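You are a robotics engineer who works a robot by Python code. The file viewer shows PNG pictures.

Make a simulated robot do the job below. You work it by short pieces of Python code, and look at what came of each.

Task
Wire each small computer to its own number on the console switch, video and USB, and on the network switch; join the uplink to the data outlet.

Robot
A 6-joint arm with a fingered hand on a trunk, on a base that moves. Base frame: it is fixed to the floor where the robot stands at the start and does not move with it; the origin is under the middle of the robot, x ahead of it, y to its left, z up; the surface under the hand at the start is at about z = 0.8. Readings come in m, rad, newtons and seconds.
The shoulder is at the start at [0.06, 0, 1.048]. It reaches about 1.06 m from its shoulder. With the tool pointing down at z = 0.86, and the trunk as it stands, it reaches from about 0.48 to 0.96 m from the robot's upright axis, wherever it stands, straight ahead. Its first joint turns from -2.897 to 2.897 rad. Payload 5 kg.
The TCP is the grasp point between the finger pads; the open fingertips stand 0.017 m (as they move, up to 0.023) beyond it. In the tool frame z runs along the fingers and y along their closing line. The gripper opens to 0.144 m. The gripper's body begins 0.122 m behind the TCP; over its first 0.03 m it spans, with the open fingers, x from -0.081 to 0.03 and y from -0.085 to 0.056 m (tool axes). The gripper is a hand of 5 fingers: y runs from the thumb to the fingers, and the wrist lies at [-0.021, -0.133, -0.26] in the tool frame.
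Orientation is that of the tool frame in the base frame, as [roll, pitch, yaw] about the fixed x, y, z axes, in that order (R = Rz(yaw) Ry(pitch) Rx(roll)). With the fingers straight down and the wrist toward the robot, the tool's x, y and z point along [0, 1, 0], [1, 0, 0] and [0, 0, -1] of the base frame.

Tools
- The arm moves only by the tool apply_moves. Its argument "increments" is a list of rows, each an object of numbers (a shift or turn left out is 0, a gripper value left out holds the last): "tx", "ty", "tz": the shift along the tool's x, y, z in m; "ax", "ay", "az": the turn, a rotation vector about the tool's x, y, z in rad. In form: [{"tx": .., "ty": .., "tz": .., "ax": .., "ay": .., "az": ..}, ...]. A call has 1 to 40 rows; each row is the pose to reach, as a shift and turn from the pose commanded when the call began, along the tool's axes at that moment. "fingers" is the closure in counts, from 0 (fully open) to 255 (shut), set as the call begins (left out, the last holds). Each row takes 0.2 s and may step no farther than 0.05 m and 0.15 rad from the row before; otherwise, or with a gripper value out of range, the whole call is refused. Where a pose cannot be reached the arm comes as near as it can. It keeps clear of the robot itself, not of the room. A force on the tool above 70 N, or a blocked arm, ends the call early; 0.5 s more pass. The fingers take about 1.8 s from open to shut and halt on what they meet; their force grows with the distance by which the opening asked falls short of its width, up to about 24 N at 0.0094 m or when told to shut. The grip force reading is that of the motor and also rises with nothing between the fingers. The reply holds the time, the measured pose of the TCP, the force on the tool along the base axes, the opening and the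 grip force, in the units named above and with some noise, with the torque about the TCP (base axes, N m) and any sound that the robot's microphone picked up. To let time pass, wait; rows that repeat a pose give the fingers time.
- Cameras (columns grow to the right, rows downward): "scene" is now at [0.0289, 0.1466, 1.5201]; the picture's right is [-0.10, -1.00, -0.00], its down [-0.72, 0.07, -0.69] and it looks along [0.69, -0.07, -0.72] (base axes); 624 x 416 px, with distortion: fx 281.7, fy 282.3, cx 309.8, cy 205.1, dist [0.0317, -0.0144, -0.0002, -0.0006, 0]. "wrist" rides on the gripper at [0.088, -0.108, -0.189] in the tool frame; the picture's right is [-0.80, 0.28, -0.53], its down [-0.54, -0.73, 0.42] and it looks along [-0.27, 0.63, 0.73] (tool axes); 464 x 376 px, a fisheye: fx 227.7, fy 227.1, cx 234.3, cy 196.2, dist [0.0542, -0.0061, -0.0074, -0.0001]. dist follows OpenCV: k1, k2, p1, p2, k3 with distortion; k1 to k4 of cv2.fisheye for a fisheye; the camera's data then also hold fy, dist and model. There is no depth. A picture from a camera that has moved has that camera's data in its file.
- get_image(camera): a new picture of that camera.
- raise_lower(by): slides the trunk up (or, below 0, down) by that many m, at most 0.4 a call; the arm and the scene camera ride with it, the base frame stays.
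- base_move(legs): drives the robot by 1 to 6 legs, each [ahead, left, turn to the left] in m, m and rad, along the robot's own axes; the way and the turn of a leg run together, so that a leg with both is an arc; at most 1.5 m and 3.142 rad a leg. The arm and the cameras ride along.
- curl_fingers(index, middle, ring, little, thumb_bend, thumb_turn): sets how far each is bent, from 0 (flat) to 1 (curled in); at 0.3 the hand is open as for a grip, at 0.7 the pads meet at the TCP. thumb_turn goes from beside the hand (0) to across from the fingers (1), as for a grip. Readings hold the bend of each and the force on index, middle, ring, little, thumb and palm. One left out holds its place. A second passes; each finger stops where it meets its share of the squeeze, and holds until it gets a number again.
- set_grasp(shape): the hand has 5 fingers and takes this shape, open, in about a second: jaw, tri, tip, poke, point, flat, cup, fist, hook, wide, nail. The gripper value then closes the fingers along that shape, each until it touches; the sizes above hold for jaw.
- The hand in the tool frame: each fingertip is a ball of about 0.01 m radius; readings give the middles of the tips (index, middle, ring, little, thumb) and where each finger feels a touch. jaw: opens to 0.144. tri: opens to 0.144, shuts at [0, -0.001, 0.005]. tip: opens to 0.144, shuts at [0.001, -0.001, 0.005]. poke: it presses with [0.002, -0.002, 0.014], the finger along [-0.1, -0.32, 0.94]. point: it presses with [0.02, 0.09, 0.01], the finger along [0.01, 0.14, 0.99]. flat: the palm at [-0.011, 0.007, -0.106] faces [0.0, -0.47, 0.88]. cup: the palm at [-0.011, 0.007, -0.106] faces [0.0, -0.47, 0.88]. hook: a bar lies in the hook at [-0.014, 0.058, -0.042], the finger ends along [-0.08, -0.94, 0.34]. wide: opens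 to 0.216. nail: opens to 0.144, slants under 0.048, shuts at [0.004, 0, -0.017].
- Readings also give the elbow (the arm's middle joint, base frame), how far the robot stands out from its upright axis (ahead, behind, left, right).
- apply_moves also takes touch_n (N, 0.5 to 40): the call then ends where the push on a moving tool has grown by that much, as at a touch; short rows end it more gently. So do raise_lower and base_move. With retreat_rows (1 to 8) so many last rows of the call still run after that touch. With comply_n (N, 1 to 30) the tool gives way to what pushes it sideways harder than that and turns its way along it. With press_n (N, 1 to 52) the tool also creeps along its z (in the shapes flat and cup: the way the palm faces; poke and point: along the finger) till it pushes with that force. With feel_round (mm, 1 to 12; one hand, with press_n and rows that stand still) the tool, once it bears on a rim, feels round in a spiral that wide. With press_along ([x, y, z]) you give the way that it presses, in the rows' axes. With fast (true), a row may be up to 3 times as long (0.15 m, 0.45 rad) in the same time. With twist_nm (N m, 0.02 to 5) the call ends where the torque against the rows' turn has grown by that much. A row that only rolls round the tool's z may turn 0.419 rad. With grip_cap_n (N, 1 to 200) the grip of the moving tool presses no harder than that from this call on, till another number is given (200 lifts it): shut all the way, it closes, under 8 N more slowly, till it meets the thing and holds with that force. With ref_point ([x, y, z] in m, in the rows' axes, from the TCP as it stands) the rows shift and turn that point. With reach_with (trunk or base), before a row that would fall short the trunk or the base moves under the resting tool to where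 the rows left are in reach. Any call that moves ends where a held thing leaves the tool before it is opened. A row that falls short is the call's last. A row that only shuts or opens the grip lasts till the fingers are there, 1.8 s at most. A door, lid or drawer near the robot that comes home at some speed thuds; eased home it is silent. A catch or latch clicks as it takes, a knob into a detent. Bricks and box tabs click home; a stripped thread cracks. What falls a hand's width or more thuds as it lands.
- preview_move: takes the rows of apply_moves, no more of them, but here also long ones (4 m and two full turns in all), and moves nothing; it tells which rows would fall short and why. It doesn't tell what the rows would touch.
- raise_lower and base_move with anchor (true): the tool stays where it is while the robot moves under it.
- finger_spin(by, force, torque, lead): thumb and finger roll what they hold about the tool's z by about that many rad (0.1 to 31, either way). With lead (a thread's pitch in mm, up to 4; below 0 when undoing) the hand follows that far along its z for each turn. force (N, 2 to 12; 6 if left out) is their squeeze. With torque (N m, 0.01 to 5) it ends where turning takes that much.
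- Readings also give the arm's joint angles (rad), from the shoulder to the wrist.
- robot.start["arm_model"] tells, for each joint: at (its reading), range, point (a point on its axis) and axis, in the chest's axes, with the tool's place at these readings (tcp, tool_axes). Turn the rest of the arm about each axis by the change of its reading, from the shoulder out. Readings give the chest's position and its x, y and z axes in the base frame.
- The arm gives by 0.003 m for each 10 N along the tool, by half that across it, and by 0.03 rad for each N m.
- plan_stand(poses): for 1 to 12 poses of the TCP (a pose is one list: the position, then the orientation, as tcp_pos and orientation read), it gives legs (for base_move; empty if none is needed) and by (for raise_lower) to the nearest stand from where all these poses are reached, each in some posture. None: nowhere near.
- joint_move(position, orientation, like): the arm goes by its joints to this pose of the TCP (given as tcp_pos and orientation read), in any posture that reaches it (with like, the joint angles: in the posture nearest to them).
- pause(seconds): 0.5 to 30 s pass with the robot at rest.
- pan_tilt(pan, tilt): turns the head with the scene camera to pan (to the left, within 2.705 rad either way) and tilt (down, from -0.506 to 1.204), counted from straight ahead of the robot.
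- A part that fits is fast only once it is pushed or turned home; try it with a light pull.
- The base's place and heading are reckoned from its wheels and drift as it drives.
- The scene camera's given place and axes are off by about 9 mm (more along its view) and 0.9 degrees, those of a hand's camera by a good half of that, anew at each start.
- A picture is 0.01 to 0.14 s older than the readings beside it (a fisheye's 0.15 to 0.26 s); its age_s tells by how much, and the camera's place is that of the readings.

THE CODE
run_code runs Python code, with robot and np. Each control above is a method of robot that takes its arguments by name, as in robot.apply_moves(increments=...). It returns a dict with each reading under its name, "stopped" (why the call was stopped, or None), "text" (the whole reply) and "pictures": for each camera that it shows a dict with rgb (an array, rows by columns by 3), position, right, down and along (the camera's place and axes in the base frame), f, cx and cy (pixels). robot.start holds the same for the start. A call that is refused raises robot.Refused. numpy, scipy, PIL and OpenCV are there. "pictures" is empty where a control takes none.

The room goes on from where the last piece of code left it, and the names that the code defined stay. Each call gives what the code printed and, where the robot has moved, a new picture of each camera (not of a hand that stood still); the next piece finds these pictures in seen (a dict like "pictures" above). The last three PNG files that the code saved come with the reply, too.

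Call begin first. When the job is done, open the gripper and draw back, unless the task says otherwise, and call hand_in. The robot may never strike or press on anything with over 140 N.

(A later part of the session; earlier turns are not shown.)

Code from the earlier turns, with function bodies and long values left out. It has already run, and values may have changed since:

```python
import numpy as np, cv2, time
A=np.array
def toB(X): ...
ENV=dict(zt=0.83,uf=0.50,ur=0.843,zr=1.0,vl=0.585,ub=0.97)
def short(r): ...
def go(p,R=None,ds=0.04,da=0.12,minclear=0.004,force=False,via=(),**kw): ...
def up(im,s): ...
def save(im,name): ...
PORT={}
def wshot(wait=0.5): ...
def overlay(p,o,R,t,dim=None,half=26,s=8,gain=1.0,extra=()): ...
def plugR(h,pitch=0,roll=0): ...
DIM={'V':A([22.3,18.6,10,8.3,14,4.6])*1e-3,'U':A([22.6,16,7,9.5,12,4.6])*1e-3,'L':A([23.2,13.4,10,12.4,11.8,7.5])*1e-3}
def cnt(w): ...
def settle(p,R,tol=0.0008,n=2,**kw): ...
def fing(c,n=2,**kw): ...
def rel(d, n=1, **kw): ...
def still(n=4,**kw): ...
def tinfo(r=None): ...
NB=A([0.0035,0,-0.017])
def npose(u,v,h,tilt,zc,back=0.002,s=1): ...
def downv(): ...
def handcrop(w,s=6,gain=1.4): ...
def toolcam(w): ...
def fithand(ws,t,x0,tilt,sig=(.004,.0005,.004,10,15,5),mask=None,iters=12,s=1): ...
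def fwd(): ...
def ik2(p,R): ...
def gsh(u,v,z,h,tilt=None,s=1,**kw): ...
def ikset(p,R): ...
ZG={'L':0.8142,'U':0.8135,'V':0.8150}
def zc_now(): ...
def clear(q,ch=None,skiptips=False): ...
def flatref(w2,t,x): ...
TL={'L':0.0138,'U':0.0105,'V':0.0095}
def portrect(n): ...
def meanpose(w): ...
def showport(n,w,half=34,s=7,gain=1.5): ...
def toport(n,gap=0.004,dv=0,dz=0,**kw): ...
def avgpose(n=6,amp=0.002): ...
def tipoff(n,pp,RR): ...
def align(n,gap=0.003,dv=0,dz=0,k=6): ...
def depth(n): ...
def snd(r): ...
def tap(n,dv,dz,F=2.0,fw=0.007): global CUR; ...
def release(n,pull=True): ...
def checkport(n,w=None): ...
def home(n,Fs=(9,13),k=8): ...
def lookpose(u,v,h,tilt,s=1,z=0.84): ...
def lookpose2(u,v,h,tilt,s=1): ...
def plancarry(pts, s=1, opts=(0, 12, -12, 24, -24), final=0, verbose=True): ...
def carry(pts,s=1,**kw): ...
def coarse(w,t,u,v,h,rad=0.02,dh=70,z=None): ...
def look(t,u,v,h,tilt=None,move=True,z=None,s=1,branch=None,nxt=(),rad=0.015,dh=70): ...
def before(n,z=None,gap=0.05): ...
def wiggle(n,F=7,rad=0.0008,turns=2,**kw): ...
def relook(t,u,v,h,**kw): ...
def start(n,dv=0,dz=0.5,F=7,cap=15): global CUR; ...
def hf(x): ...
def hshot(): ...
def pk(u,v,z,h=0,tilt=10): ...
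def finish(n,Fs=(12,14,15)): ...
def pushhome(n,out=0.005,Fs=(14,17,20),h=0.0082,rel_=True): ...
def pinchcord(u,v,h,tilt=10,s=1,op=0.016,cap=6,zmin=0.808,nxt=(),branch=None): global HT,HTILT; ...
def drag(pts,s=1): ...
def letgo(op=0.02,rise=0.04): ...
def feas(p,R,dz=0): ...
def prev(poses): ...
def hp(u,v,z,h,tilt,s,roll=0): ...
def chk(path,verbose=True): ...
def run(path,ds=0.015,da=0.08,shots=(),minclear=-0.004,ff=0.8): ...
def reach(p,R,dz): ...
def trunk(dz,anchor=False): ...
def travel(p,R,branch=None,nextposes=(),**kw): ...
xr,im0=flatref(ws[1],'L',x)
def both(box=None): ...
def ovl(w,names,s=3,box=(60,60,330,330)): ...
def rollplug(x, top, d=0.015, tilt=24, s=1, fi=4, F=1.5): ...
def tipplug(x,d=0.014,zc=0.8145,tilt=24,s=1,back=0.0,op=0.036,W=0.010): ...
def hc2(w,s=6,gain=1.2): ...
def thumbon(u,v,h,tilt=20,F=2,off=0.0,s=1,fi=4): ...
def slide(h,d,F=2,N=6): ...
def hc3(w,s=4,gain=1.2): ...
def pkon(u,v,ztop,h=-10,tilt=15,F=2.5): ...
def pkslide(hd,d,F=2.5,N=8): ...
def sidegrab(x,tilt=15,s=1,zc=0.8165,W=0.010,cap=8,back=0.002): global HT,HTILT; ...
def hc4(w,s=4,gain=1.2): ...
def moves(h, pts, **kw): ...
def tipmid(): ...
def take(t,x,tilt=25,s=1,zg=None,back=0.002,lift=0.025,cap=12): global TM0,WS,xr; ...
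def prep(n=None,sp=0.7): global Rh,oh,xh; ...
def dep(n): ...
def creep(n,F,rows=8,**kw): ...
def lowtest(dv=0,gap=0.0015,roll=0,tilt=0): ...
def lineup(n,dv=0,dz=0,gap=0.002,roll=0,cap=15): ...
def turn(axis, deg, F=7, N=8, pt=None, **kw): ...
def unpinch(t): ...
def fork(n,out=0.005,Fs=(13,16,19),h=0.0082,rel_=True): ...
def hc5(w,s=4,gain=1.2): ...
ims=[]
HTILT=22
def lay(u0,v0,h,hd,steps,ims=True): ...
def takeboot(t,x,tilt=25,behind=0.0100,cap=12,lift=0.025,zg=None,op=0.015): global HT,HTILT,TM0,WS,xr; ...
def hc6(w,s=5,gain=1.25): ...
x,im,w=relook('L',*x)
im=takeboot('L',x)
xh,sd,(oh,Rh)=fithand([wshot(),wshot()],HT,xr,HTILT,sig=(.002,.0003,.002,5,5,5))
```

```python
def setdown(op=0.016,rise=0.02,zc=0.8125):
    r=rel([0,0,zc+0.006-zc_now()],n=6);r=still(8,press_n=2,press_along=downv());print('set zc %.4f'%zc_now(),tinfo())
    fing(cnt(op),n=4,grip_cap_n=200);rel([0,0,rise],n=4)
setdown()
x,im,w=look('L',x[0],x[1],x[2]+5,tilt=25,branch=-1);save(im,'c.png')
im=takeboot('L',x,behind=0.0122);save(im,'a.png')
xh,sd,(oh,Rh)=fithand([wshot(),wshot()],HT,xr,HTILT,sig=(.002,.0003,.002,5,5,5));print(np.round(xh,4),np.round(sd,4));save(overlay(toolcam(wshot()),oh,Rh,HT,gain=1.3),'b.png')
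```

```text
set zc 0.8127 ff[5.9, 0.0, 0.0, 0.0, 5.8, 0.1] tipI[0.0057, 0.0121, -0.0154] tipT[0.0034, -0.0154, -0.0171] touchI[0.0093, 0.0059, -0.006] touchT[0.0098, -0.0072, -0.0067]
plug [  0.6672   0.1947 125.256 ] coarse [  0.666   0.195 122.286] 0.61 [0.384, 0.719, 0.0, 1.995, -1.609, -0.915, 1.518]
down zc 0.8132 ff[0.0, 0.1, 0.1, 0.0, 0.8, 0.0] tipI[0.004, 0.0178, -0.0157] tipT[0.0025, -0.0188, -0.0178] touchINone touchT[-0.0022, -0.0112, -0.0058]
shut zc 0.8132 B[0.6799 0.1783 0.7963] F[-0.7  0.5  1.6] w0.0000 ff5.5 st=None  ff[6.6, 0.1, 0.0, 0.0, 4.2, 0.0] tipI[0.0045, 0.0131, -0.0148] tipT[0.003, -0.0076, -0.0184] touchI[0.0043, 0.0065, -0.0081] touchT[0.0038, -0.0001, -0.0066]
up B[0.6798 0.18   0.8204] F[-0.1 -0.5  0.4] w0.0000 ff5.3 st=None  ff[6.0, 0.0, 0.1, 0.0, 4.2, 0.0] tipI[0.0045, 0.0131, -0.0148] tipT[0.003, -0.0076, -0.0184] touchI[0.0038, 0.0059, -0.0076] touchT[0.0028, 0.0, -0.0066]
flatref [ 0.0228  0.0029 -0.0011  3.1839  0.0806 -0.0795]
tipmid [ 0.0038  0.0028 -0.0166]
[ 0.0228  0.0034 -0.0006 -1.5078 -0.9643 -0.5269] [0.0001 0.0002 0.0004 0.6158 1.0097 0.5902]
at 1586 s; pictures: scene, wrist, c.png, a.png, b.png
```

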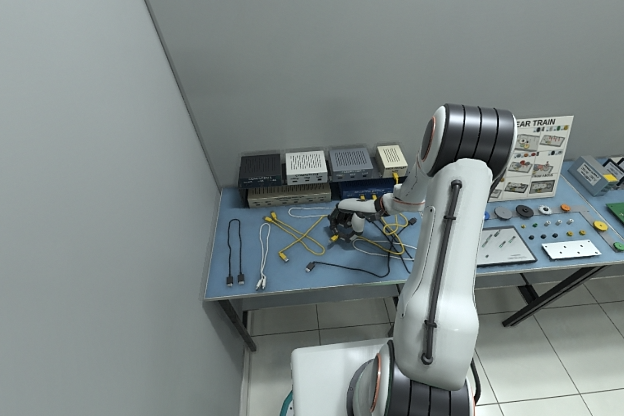

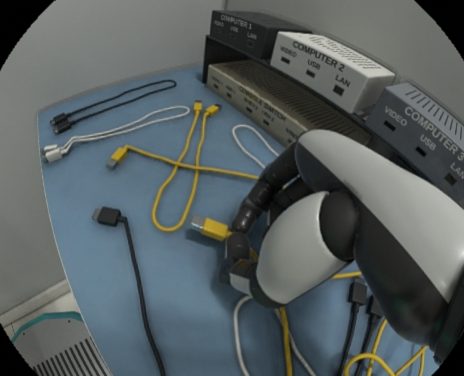

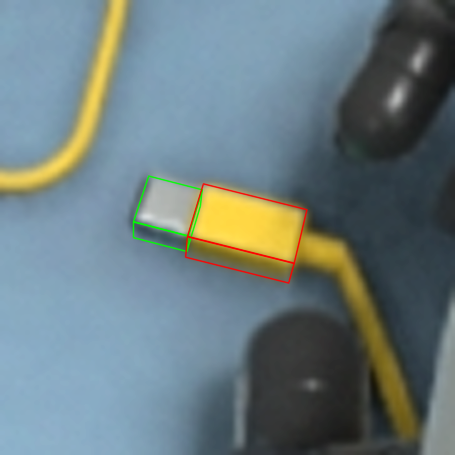

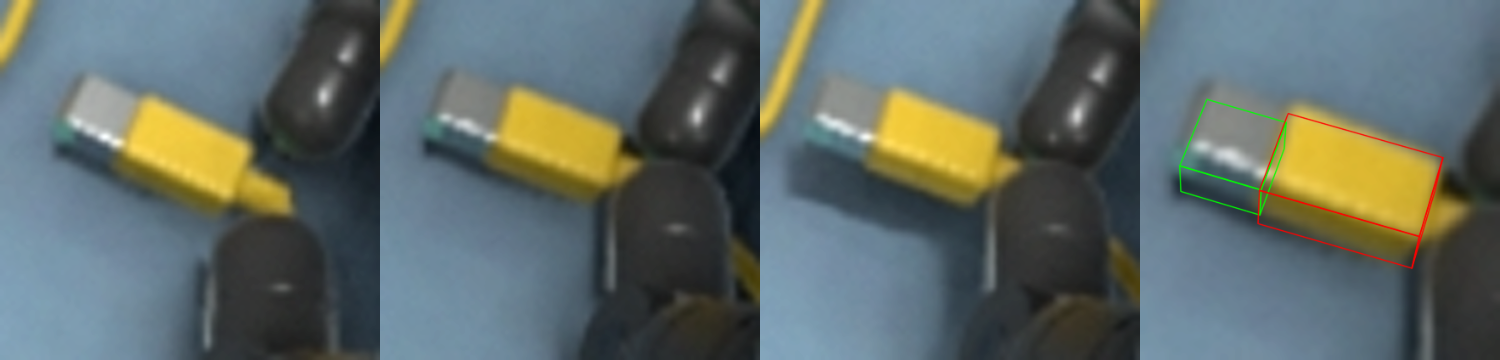

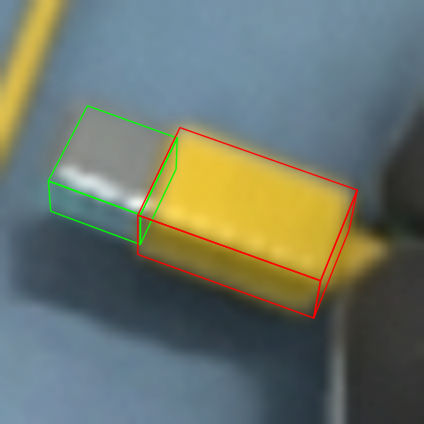

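```python
def prepb(sig=(.002,.0003,.002,5,5,5),x0=None):
    global xh,oh,Rh
    ws=[wshot(),wshot()];x0=np.array(xr if x0 is None else x0)
    xh,sd,(oh,Rh)=fithand(ws,HT,x0,HTILT,sig=sig);print('hand',np.round(xh,4),tinfo());return overlay(toolcam(ws[-1]),oh,Rh,HT,gain=1.3)
r=still(8,fingers=255,grip_cap_n=15);print(short(r),tinfo());a=prepb()
r=still(8,fingers=255,grip_cap_n=200);print(short(r),tinfo());b=prepb()
print(r['text'][-1100:])
save(np.hstack([a,b]),'a.png')
```

```text
B[0.6799 0.1799 0.8204] F[ 1.2  0.2 -0.6] w0.0000 ff6.6 st=None  ff[7.0, 0.0, 0.1, 0.0, 4.9, 0.0] tipI[0.0047, 0.0131, -0.0157] tipT[0.003, -0.0076, -0.0184] touchI[0.0042, 0.0057, -0.008] touchT[0.0041, 0.0001, -0.0067]
hand [ 0.0227  0.0032 -0.0005 -1.2596 -1.4106 -1.5798] ff[7.0, 0.0, 0.0, 0.1, 5.0, 0.0] tipI[0.0047, 0.0131, -0.0157] tipT[0.003, -0.0076, -0.0184] touchI[0.0038, 0.0055, -0.0081] touchT[0.0033, 0.0004, -0.0075]
B[0.6799 0.1799 0.8204] F[-0.1 -0.7  0.2] w0.0000 ff11.1 st=None  ff[9.6, 0.0, 0.0, 0.0, 7.5, 0.0] tipI[0.0046, 0.0128, -0.017] tipT[0.003, -0.0081, -0.0171] touchI[0.0033, 0.0059, -0.0069] touchT[0.0032, 0.0001, -0.0061]
hand [ 0.0225  0.0033  0.     -0.2049 -0.5643 -2.0257] ff[9.6, 0.0, 0.1, 0.1, 7.5, 0.1] tipI[0.0046, 0.0128, -0.017] tipT[0.003, -0.0081, -0.0171] touchI[0.0041, 0.0063, -0.0064] touchT[0.0043, 0.0, -0.0068]
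time: 1590.5
tcp_pos: [0.7032, -0.008, 0.8204]
orientation: [-3.14, -0.434, 1.91]
force: [-0.3, -0.6, 0.2]
mean force: [0.08, 0.05, -0.26]
torque: [0.02, 0.0, -0.02]
width: 0.0
finger_force: 11.1
shape: nail
bend: [0.74, 1.0, 1.0, 1.0, 0.59, 1.0]
finger forces: [9.6, 0.0, 0.0, 0.0, 7.5, 0.0]
fingertips: [[0.0046, 0.0128, -0.017], [-0.0116, -0.0031, -0.083], [-0.0363, -0.0059, -0.0936], [-0.0527, -0.0071, -0.0993], [0.003, -0.0081, -0.0171]]
touch: [[0.0033, 0.0059, -0.0069], -, -, -, [0.0032, 0.0001, -0.0061]]
joint angles: [0.363, 0.763, 0.0, 1.908, -1.686, -0.963, 1.576]
elbow: [0.4394, -0.047, 1.3957]
joints allow a turn about the tool's z of: [0.873, -3.491]
trunk travel left (down, up): [-0.576, 0.014]
robot x, y, heading: [0.1599, 0.1248, -0.253]
stands out: [0.663, 0.319, 0.319, 0.319]
chest position: [0.1607, 0.1265, 1.1672]
chest axes: [[0.9682, -0.25, -0.0012], [0.25, 0.9682, 0.0], [0.0012, -0.0003, 1.0]]
head pan, tilt: [-0.101, 0.85]
at 1592 s; pictures: scene, wrist, a.png
```

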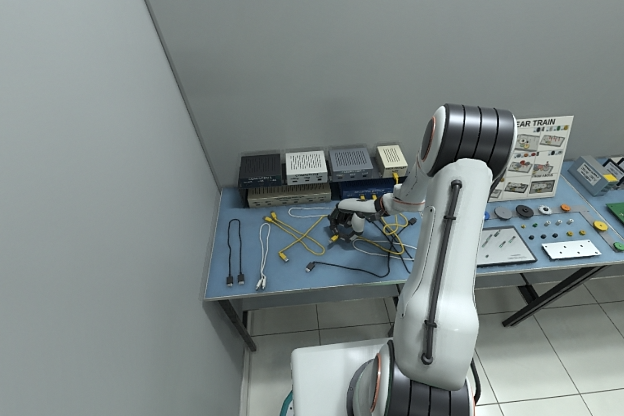

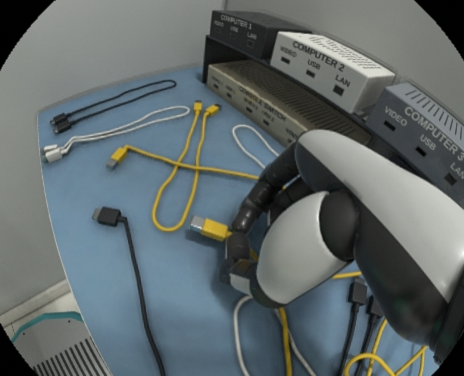

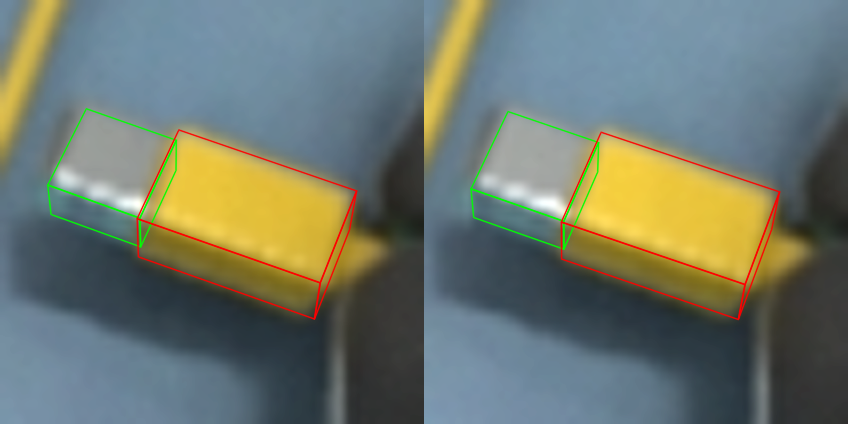

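```python
n='P3L'
def beforeb(n,gap=0.04,dz=0.008):
    b=toB(PORT[n]);return (0.8625-TL[HT]-DIM[HT][0]-0.012-gap,b[1],b[2]+dz,0)
path=plancarry([(0.685,0.15,0.88,100),(0.70,0.10,0.92,55),(0.735,0.05,0.945,15),beforeb(n)])
if path and chk(path):
    run(path,shots=(1,3),da=0.06)
    x0=np.r_[xr[:3],0,0,0];x0[1]=0.003
    a=prepb(sig=(.002,.0005,.001,5,1.5,1.5),x0=x0);toport(n,0.015);b=prepb(sig=(.002,.0005,.001,5,1.5,1.5),x0=x0);w=wshot()
    save(np.hstack([a,b]),'b.png');save(showport(n,w,half=45,s=6)[0],'c.png')
```

```text
plan 0.6 [-0.05  0.48  0.    2.04  2.06 -0.82 -0.06]
True [-0.05  0.48  0.    2.04  2.06 -0.82 -0.06] (0.06323894954495737, 'table', 1) 0.29 every row is in reach

0 B[0.6837 0.1545 0.8623] F[-0.  -0.9 -0.2] w0.0000 ff10.1 st=None  4.4 []
1 B[0.703  0.1022 0.9025] F[-0.2  0.3 -0.4] w0.0000 ff10.4 st=None  4.6 []
2 B[0.7389 0.0507 0.929 ] F[0.3 0.6 0.2] w0.0000 ff11.8 st=None  3.8 []
3 B[0.7764 0.061  0.9215] F[ 0.8  0.3 -0.1] w0.0000 ff12.6 st=None  3.5 []
hand [ 0.0191  0.0031 -0.0005  5.3251 -1.483  -2.5423] ff[2.0, 0.1, 0.1, 0.0, 3.9, 0.1] tipI[0.0049, 0.0082, -0.0149] tipT[-0.0061, -0.0066, -0.0172] touchI[0.0025, 0.0016, -0.0083] touchT[-0.0001, -0.0017, -0.0065]
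hand [ 0.0243  0.0036 -0.0022 -0.0518  1.122   4.2246] ff[2.2, 0.1, 0.1, 0.0, 4.1, 0.0] tipI[0.0049, 0.0082, -0.0149] tipT[-0.0061, -0.0066, -0.0172] touchI[0.0034, 0.0012, -0.0078] touchT[-0.0002, -0.0016, -0.0066]
tip-port mm [-10.6  -2.9   5.1] ypr [-5.5  2.3  7. ]
at 1606 s; pictures: scene, wrist, a.png, b.png, c.png
```

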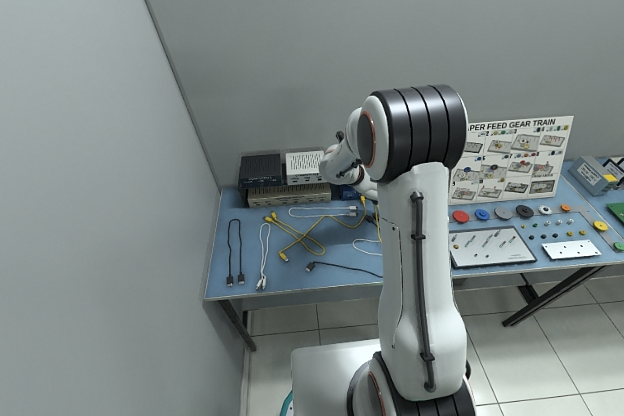

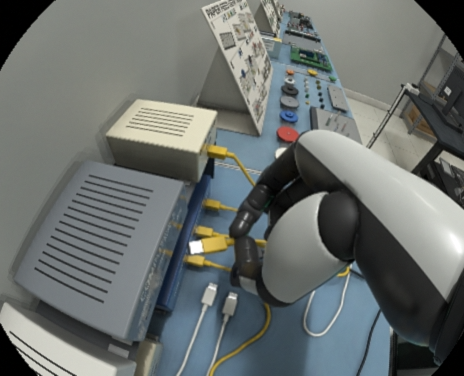

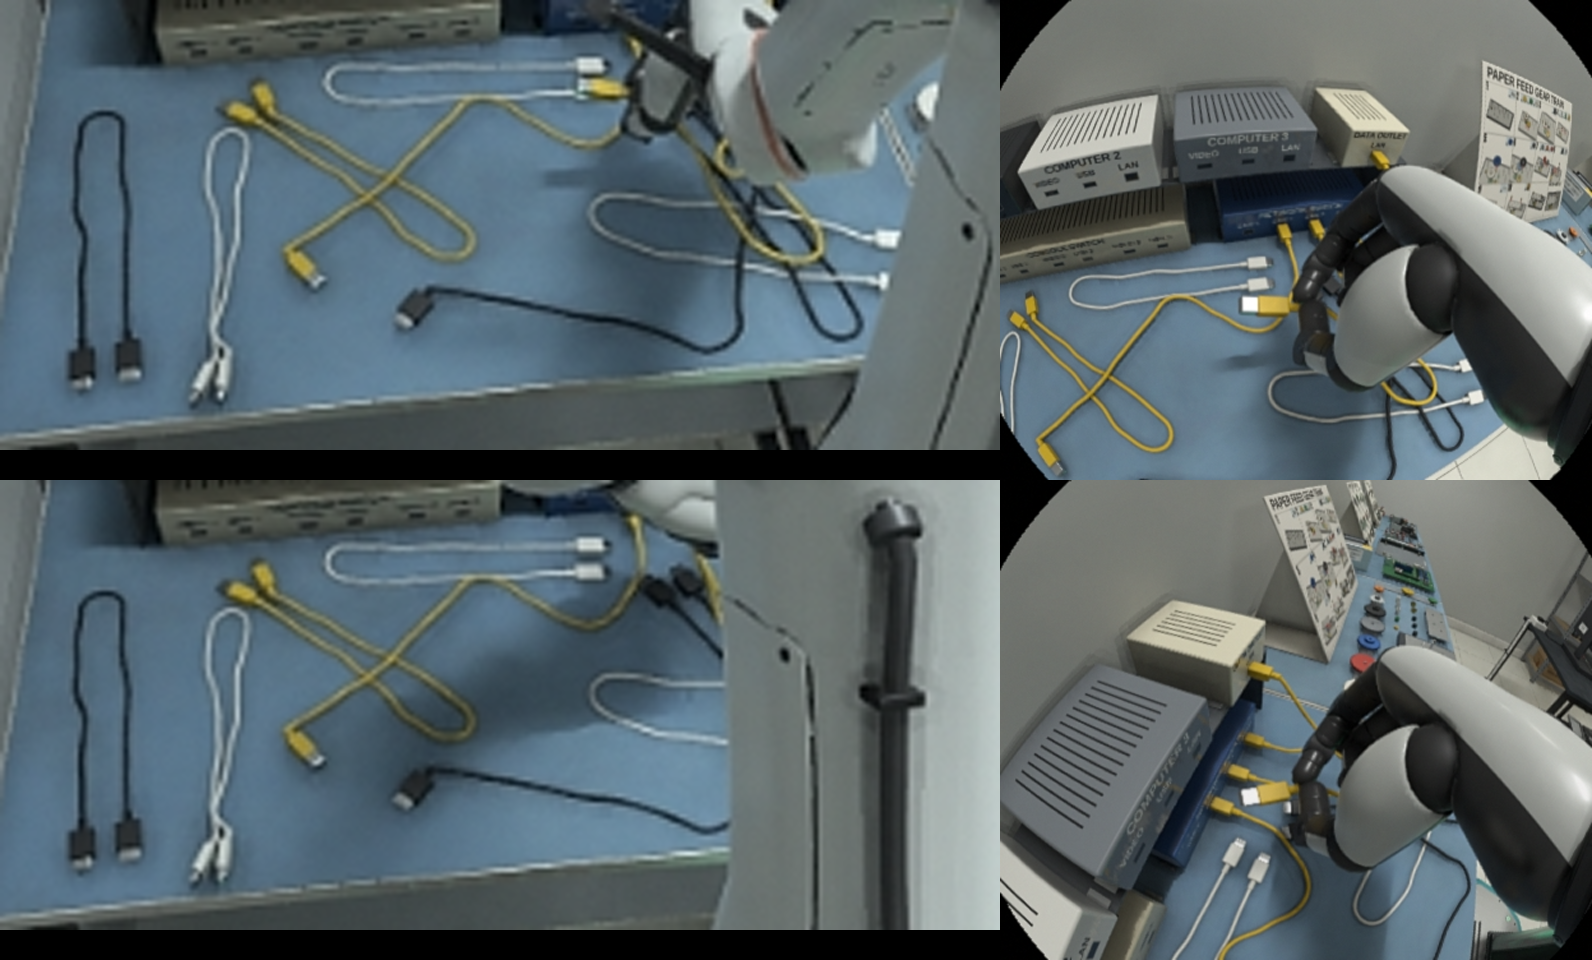

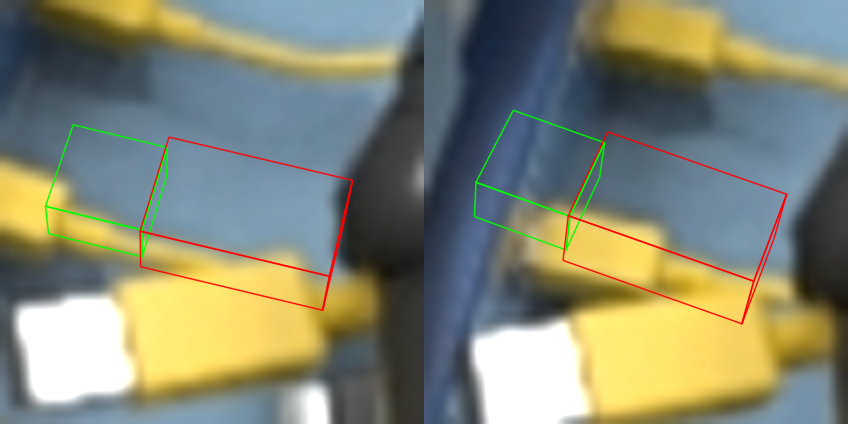

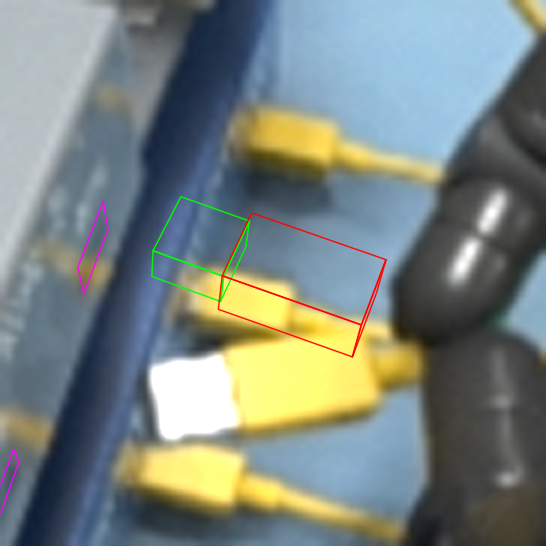

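```python
rel([-0.04,0,0],n=4)
path=plancarry([(0.70,0.09,0.91,15),(0.672,0.16,0.85,40),(0.668,0.165,0.83,45)])
if path and chk(path): run(path,da=0.06,ff=-1)
a=hc6(wshot());setdown(rise=0.03);w=wshot()
save(np.hstack([a,hc6(w)]),'a.png')
```

```text
plan 0.37 [ 0.    0.57  0.    2.47  0.52 -0.77  0.81]
True [ 0.    0.57  0.    2.47  0.52 -0.77  0.81] (0.04730654883239862, 'table', 1) 0.18 every row is in reach

0 B[0.7055 0.0904 0.8941] F[ 0.8 -0.6  1. ] w0.0000 ff5.2 st=None  2.1 []
1 B[0.6722 0.1624 0.8319] F[ 0.9  0.1 -0.4] w0.0000 ff5.4 st=None  2.5 []
2 B[0.6714 0.1682 0.8141] F[ 0.4 -0.6  1.2] w0.0000 ff5.1 st=None  2.7 []
set zc 0.8180 ff[2.9, 0.0, 0.0, 0.0, 4.8, 0.1] tipI[0.0059, 0.0078, -0.0149] tipT[-0.0065, -0.0061, -0.016] touchI[0.0036, 0.0011, -0.0083] touchT[-0.0008, -0.0025, -0.0044]
at 1620 s; pictures: scene, wrist, a.png
```

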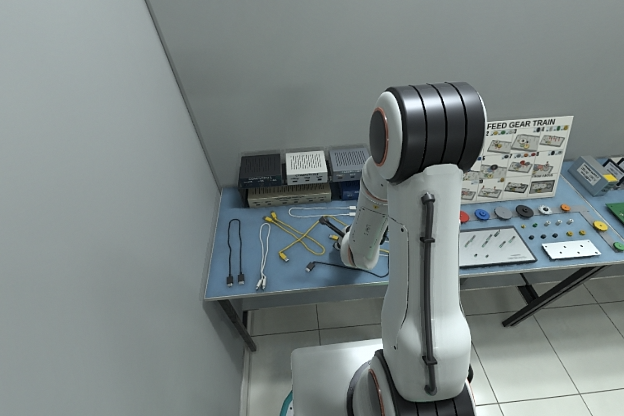

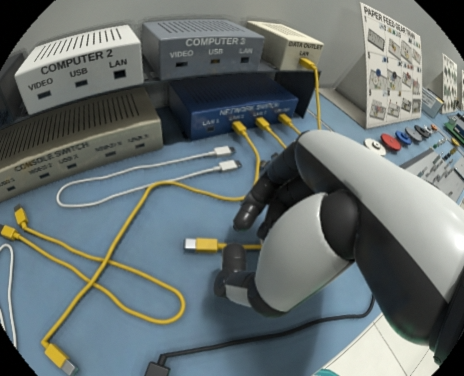

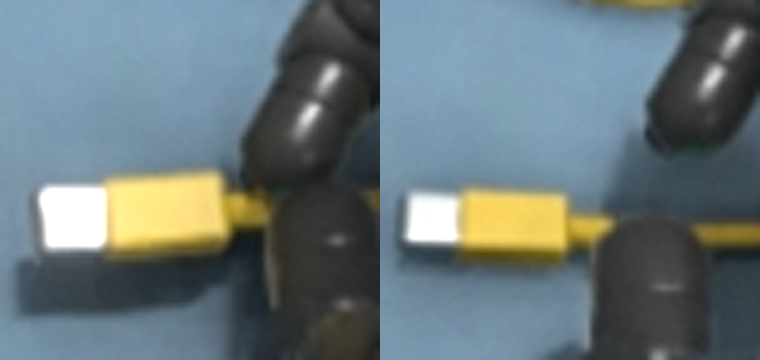

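```python
x,im,w=look('L',0.68,0.187,66,tilt=25,branch=-1);save(im,'c.png')
im=take('L',x,back=0.0105,zg=0.8135);save(im,'b.png')
r=still(6,fingers=255,grip_cap_n=15);print(short(r),tinfo());save(prep(n,sp=3),'a.png')
```

```text
plug [ 0.689   0.1875 64.5832] coarse [ 0.689  0.188 64.   ] 0.62 [0.194, 0.531, 0.0, 2.459, -0.138, -0.712, 0.909]
down zc 0.8105 ff[0.7, 0.0, 0.1, 0.0, 0.6, 0.0] tipI[0.0044, 0.0203, -0.0169] tipT[0.0026, -0.0223, -0.0182] touchI[-0.0029, 0.0142, -0.007] touchT[-0.0033, -0.0136, -0.0073]
shut zc 0.8143 B[0.6879 0.1819 0.7974] F[-0.7  0.2  0.2] w0.0073 ff12.3 st=None  ff[9.1, 0.0, 0.0, 0.0, 9.1, 0.0] tipI[0.0035, 0.0129, -0.0157] tipT[0.0027, -0.0173, -0.0178] touchI[0.0005, 0.0059, -0.0107] touchT[0.0007, -0.0086, -0.012]
up B[0.687  0.1822 0.8212] F[0.8 0.1 0.4] w0.0075 ff12.4 st=None  ff[9.0, 0.0, 0.0, 0.1, 8.9, 0.0] tipI[0.0035, 0.0129, -0.0157] tipT[0.0027, -0.0173, -0.0178] touchI[0.0015, 0.0059, -0.0104] touchT[-0.0004, -0.0081, -0.0121]
flatref [ 0.0093 -0.0015 -0.0058  3.2037 -0.2289 -0.3057]
tipmid [ 0.0031 -0.0022 -0.0168]
B[0.687  0.1822 0.8211] F[ 0.4 -0.8  0.7] w0.0070 ff15.1 st=None  ff[13.2, 0.0, 0.0, 0.0, 13.3, 0.1] tipI[0.0035, 0.0129, -0.0157] tipT[0.0022, -0.0164, -0.018] touchI[0.0004, 0.0069, -0.0099] touchT[-0.0003, -0.008, -0.0109]
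hand [ 0.0094 -0.0014 -0.0063 -2.7925 -9.0716  0.0092] ref [ 0.0093 -0.0015 -0.0058  3.2037 -0.2289 -0.3057] ff[13.2, 0.0, 0.0, 0.0, 13.2, 0.1] tipI[0.0035, 0.0129, -0.0157] tipT[0.0022, -0.0164, -0.018] touchI[0.0, 0.0063, -0.0099] touchT[0.0009, -0.0075, -0.0097]
at 1636 s; pictures: scene, wrist, c.png, b.png, a.png
```

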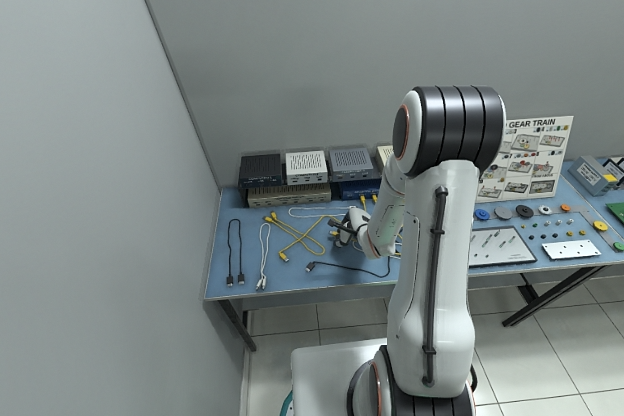

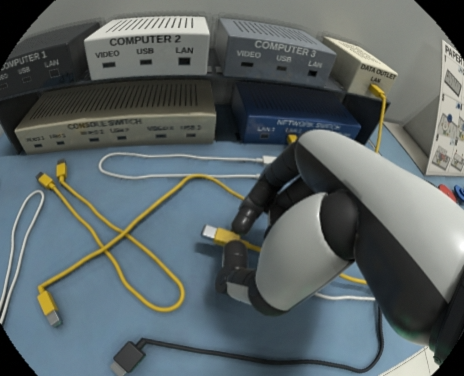

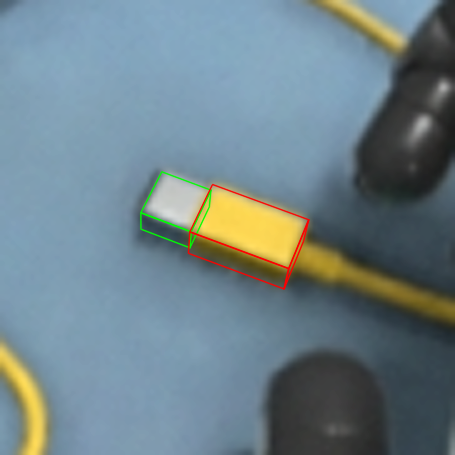

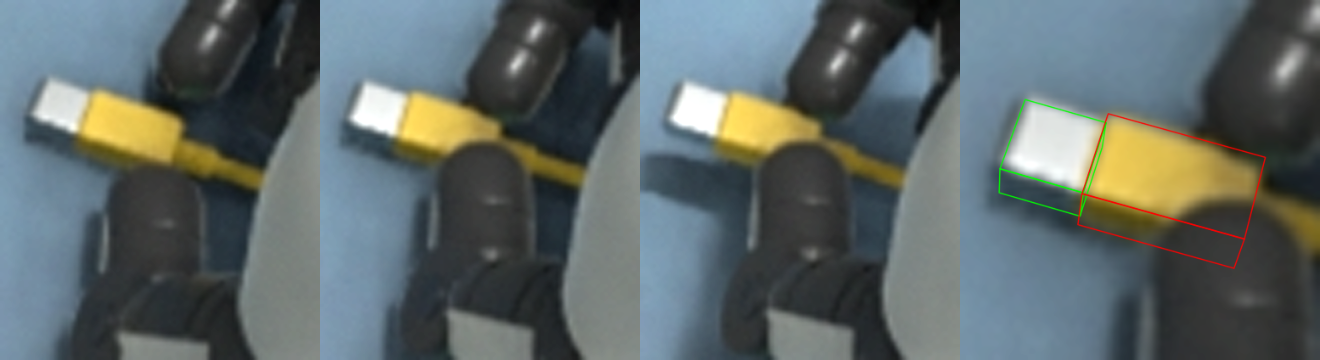

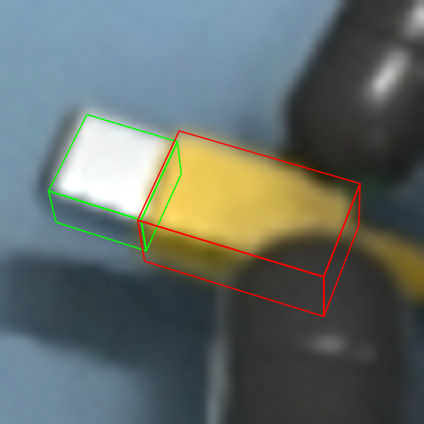

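```python
def before(n,z=None,gap=0.045):
    b=toB(PORT[n]);return (0.8625-TL[HT]-DIM[HT][0]-gap,b[1],z or b[2]+0.012,0)
path=plancarry([(0.70,0.12,0.90,45),(0.735,0.055,0.945,15),before(n)])
if path and chk(path):
    run(path,da=0.06)
    a=prep(n);toport(n,0.015);b=prep(n);save(np.hstack([a,b]),'b.png')
    if abs(xh[3]-xr[3])<5 and abs(xh[2]-xr[2])<0.002:
        lineup(n,0,0.3);d,w,r=creep(n,3,rows=10);ims=[showport(n,w,half=30)[0]]
        save(np.hstack(ims),'a.png')
```

```text
plan 0.45 [-0.04  0.49  0.    2.02  2.08 -0.82 -0.09]
True [-0.04  0.49  0.    2.02  2.08 -0.82 -0.09] (0.07095960314564989, 'table', 1) 0.22 every row is in reach

0 B[0.7029 0.1235 0.8837] F[-0.3  0.   0. ] w0.0069 ff14.9 st=None  13.1 []
1 B[0.7378 0.055  0.9292] F[-0.2 -0.6  0.4] w0.0057 ff6.7 st=None  9.5 []
2 B[0.7862 0.0628 0.9269] F[ 0.4 -0.8  0.9] w0.0049 ff6.2 st=None  12.3 []
hand [ 0.0098 -0.0017 -0.0049 -3.6131 -0.281  -0.2997] ref [ 0.0093 -0.0015 -0.0058  3.2037 -0.2289 -0.3057] ff[5.9, 0.0, 0.0, 0.0, 6.6, 0.0] tipI[0.0049, 0.0135, -0.0151] tipT[0.004, -0.0177, -0.0177] touchI[0.001, 0.0049, -0.0086] touchT[0.0001, -0.0087, -0.0085]
hand [ 0.0091 -0.0014 -0.0037 -0.5572  0.2849 -0.4541] ref [ 0.0093 -0.0015 -0.0058  3.2037 -0.2289 -0.3057] ff[5.8, 0.0, 0.0, 0.0, 6.6, 0.0] tipI[0.0056, 0.0132, -0.0155] tipT[0.0026, -0.0167, -0.0176] touchI[-0.0003, 0.0064, -0.0076] touchT[0.0002, -0.0079, -0.0087]
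at 1644 s; pictures: scene, wrist, b.png
```

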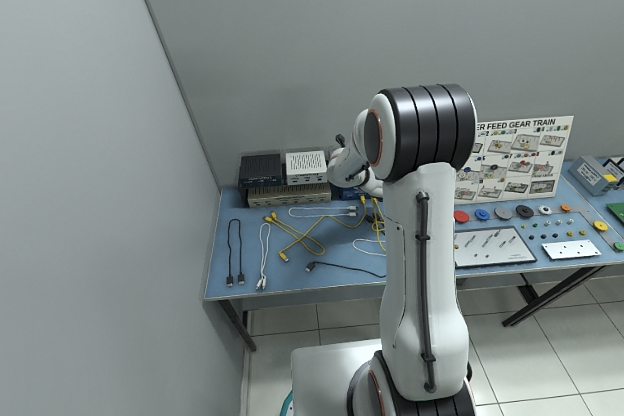

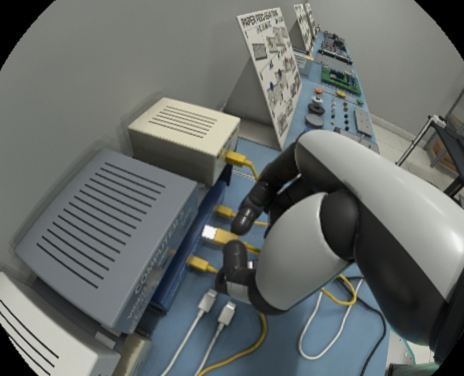

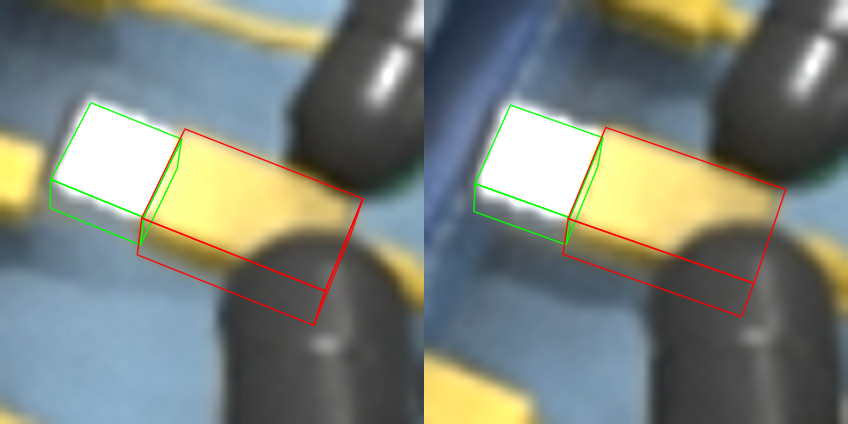

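```python
rel([-0.04,0,0],n=4)
path=plancarry([(0.71,0.09,0.91,15),(0.685,0.17,0.85,45),(0.685,0.18,0.83,55)])
if path and chk(path): run(path,da=0.06,ff=-1)
setdown(op=0.021,rise=0.025,zc=0.814)
x,im,w=look('L',0.69,0.187,55,tilt=25,branch=-1);save(im,'c.png')
im=take('L',x,back=0.0085,zg=0.8100,cap=11);save(im,'b.png')
```

```text
plan 0.37 [ 0.06  0.58  0.    2.42  0.26 -0.72  0.83]
True [ 0.06  0.58  0.    2.42  0.26 -0.72  0.83] (0.047307584056654604, 'table', 1) 0.17 every row is in reach

0 B[0.7137 0.0924 0.8953] F[ 0.2 -0.1  0.7] w0.0064 ff6.7 st=None  5.5 []
1 B[0.6874 0.1724 0.8329] F[-1.2  0.6 -0.5] w0.0058 ff7.0 st=None  6.7 []
2 B[0.6863 0.1846 0.8133] F[ 0.8 -0.7  0.4] w0.0065 ff7.3 st=None  6.1 []
set zc 0.8165 ff[6.5, 0.0, 0.0, 0.0, 6.8, 0.0] tipI[0.0048, 0.0132, -0.0149] tipT[0.0029, -0.0161, -0.0179] touchI[0.0007, 0.0065, -0.0092] touchT[0.0003, -0.0079, -0.0086]
plug [ 0.6891  0.1909 60.1284] coarse [ 0.689  0.192 57.   ] 0.62 [0.068, 0.534, 0.0, 2.477, 0.248, -0.738, 0.834]
down zc 0.8118 ff[1.6, 0.0, 0.0, 0.1, 0.6, 0.1] tipI[0.0035, 0.0204, -0.0162] tipT[0.0028, -0.0225, -0.018] touchI[-0.0033, 0.0138, -0.0073] touchT[-0.0022, -0.0139, -0.0073]
shut zc 0.8116 B[0.6872 0.1865 0.7947] F[0.7 0.6 1.8] w0.0090 ff4.7 st=None  ff[4.7, 0.0, 0.0, 0.1, 5.3, 0.1] tipI[0.0052, 0.0138, -0.016] tipT[0.0033, -0.0172, -0.018] touchI[0.0037, 0.0057, -0.0146] touchT[0.0021, -0.0086, -0.0154]
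up B[0.6865 0.1866 0.8189] F[0.7 0.2 0.4] w0.0097 ff4.6 st=None  ff[4.0, 0.1, 0.1, 0.0, 4.0, 0.0] tipI[0.0033, 0.0138, -0.0167] tipT[0.0033, -0.0172, -0.018] touchI[0.004, 0.0061, -0.0158] touchT[0.0032, -0.0083, -0.016]
flatref [ 0.0096 -0.0005 -0.0077  5.3588  0.0096 -0.4355]
tipmid [ 0.0033 -0.0017 -0.0173]
at 1668 s; pictures: scene, wrist, c.png, b.png
```

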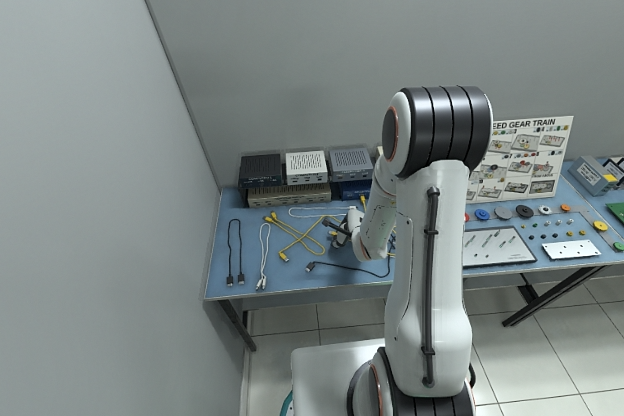

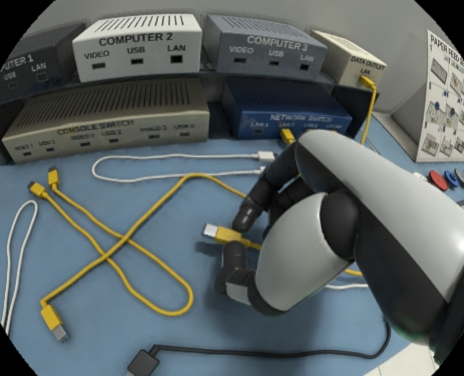

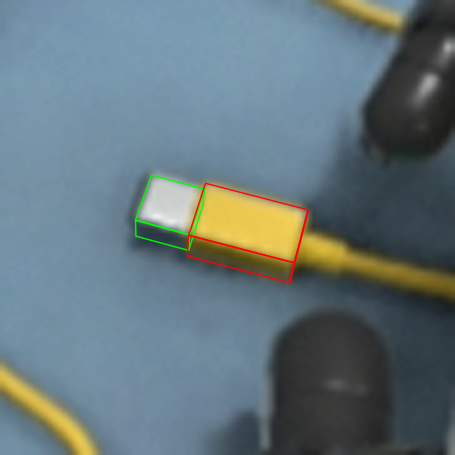

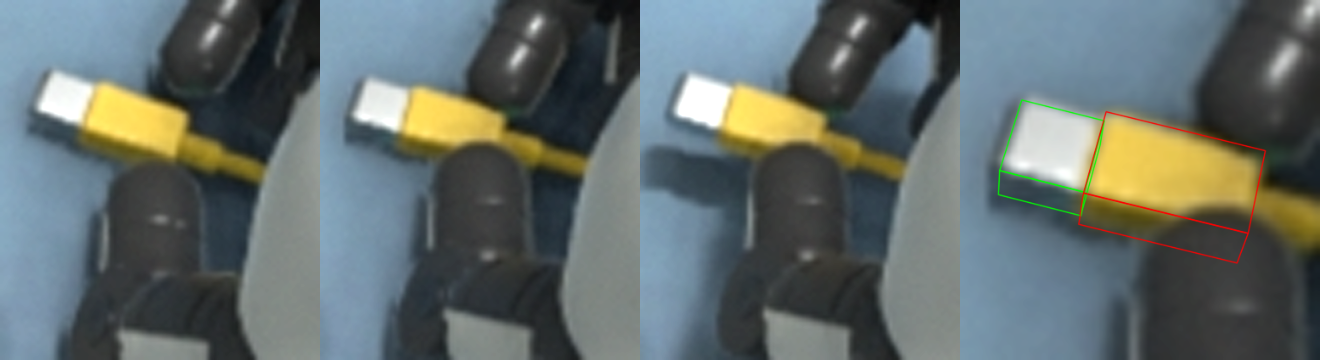

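```python
print(DIM,TL,NB,ZG,ENV)
im=prep('P3L',sp=5);save(np.hstack([im,cv2.resize(handcrop(wshot(),4),(im.shape[0],im.shape[0]))]),'a.png')
```

```text
{'V': array([0.0223, 0.0186, 0.01  , 0.0083, 0.014 , 0.0046]), 'U': array([0.0226, 0.016 , 0.007 , 0.0095, 0.012 , 0.0046]), 'L': array([0.0232, 0.0134, 0.01  , 0.0124, 0.0118, 0.0075])} {'L': 0.0138, 'U': 0.0105, 'V': 0.0095} [ 0.0035  0.     -0.017 ] {'L': 0.8142, 'U': 0.8135, 'V': 0.815} {'zt': 0.8003, 'uf': 0.51, 'ur': 0.8625, 'zr': 0.968, 'vl': 0.665, 'ub': 1.03}
hand [ 0.01   -0.0011 -0.0094 -2.3042 -9.5698 -0.0389] ref [ 0.0096 -0.0005 -0.0077  5.3588  0.0096 -0.4355] ff[4.0, 0.1, 0.0, 0.0, 4.0, 0.1] tipI[0.0033, 0.0138, -0.0167] tipT[0.0033, -0.0172, -0.018] touchI[0.0044, 0.006, -0.0157] touchT[0.0028, -0.0079, -0.0158]
at 1670 s; pictures: scene, wrist, a.png
```

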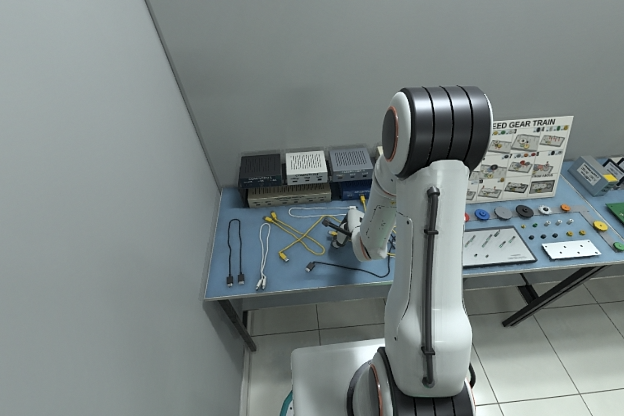

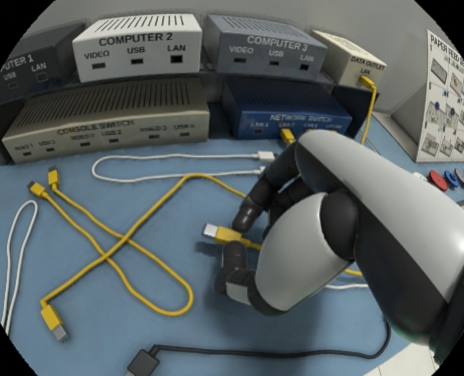

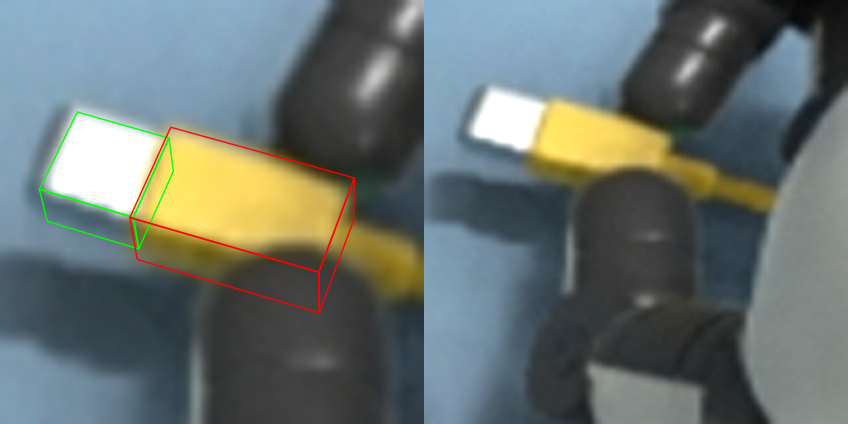

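```python
setdown(op=0.021)
x,im,w=relook('L',0.691,0.195,60)
save(im,'a.png')
```

```text
set zc 0.8117 ff[4.0, 0.0, 0.0, 0.0, 4.0, 0.0] tipI[0.0033, 0.0138, -0.0167] tipT[0.0033, -0.0172, -0.018] touchI[0.0032, 0.0059, -0.0162] touchT[0.003, -0.0091, -0.0159]
plug [ 0.689   0.1919 62.4929] coarse [ 0.688  0.193 62.   ] 0.62 [0.096, 0.536, 0.0, 2.459, 0.115, -0.716, 0.85]
at 1678 s; pictures: scene, wrist, a.png
```

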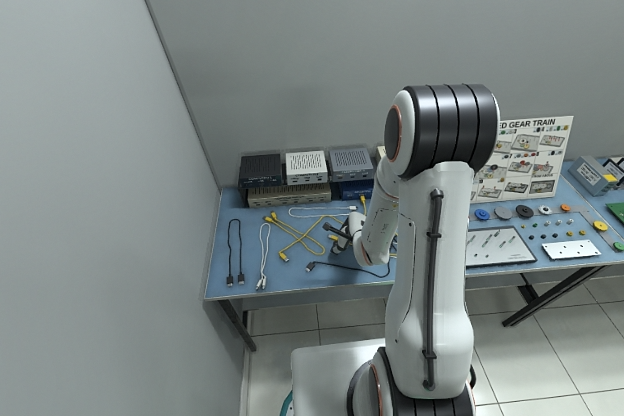

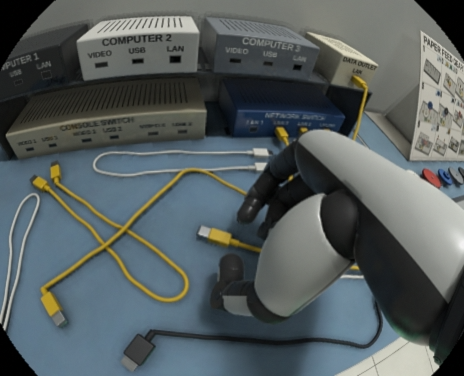

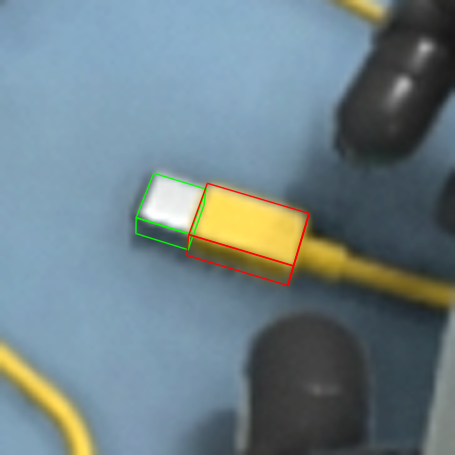

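```python
im=take('L',x,back=0.003,zg=0.8118,cap=12);save(im,'a.png')
n='P3L'
path=plancarry([(0.70,0.12,0.90,45),(0.735,0.055,0.945,15),before(n)])
```

```text
down zc 0.8115 ff[1.9, 0.1, 0.0, 0.1, 0.4, 0.1] tipI[0.0033, 0.0208, -0.0158] tipT[0.0033, -0.0206, -0.0178] touchI[-0.0034, 0.0147, -0.0067] touchT[-0.002, -0.0164, -0.0068]
shut zc 0.8109 B[0.6908 0.1929 0.794 ] F[-0.2  0.7  0.6] w0.0101 ff5.3 st=None  ff[4.5, 0.0, 0.1, 0.0, 5.3, 0.1] tipI[0.0036, 0.0136, -0.0159] tipT[0.0031, -0.0172, -0.0179] touchI[0.0036, 0.006, -0.016] touchT[0.0023, -0.0091, -0.0161]
up B[0.6896 0.1923 0.8182] F[ 0.2  0.1 -0.4] w0.0101 ff5.5 st=None  ff[4.5, 0.1, 0.1, 0.0, 4.4, 0.0] tipI[0.0036, 0.0136, -0.0159] tipT[0.0031, -0.0172, -0.0179] touchI[0.0042, 0.0056, -0.0164] touchT[0.0035, -0.0076, -0.0168]
flatref [ 0.0044 -0.0003 -0.0111  1.6616 -0.1156 -0.0458]
tipmid [ 0.0034 -0.0018 -0.0169]
plan 0.42 [-0.04  0.49  0.    2.02  2.08 -0.82 -0.09]
at 1688 s; pictures: scene, wrist, a.png
```

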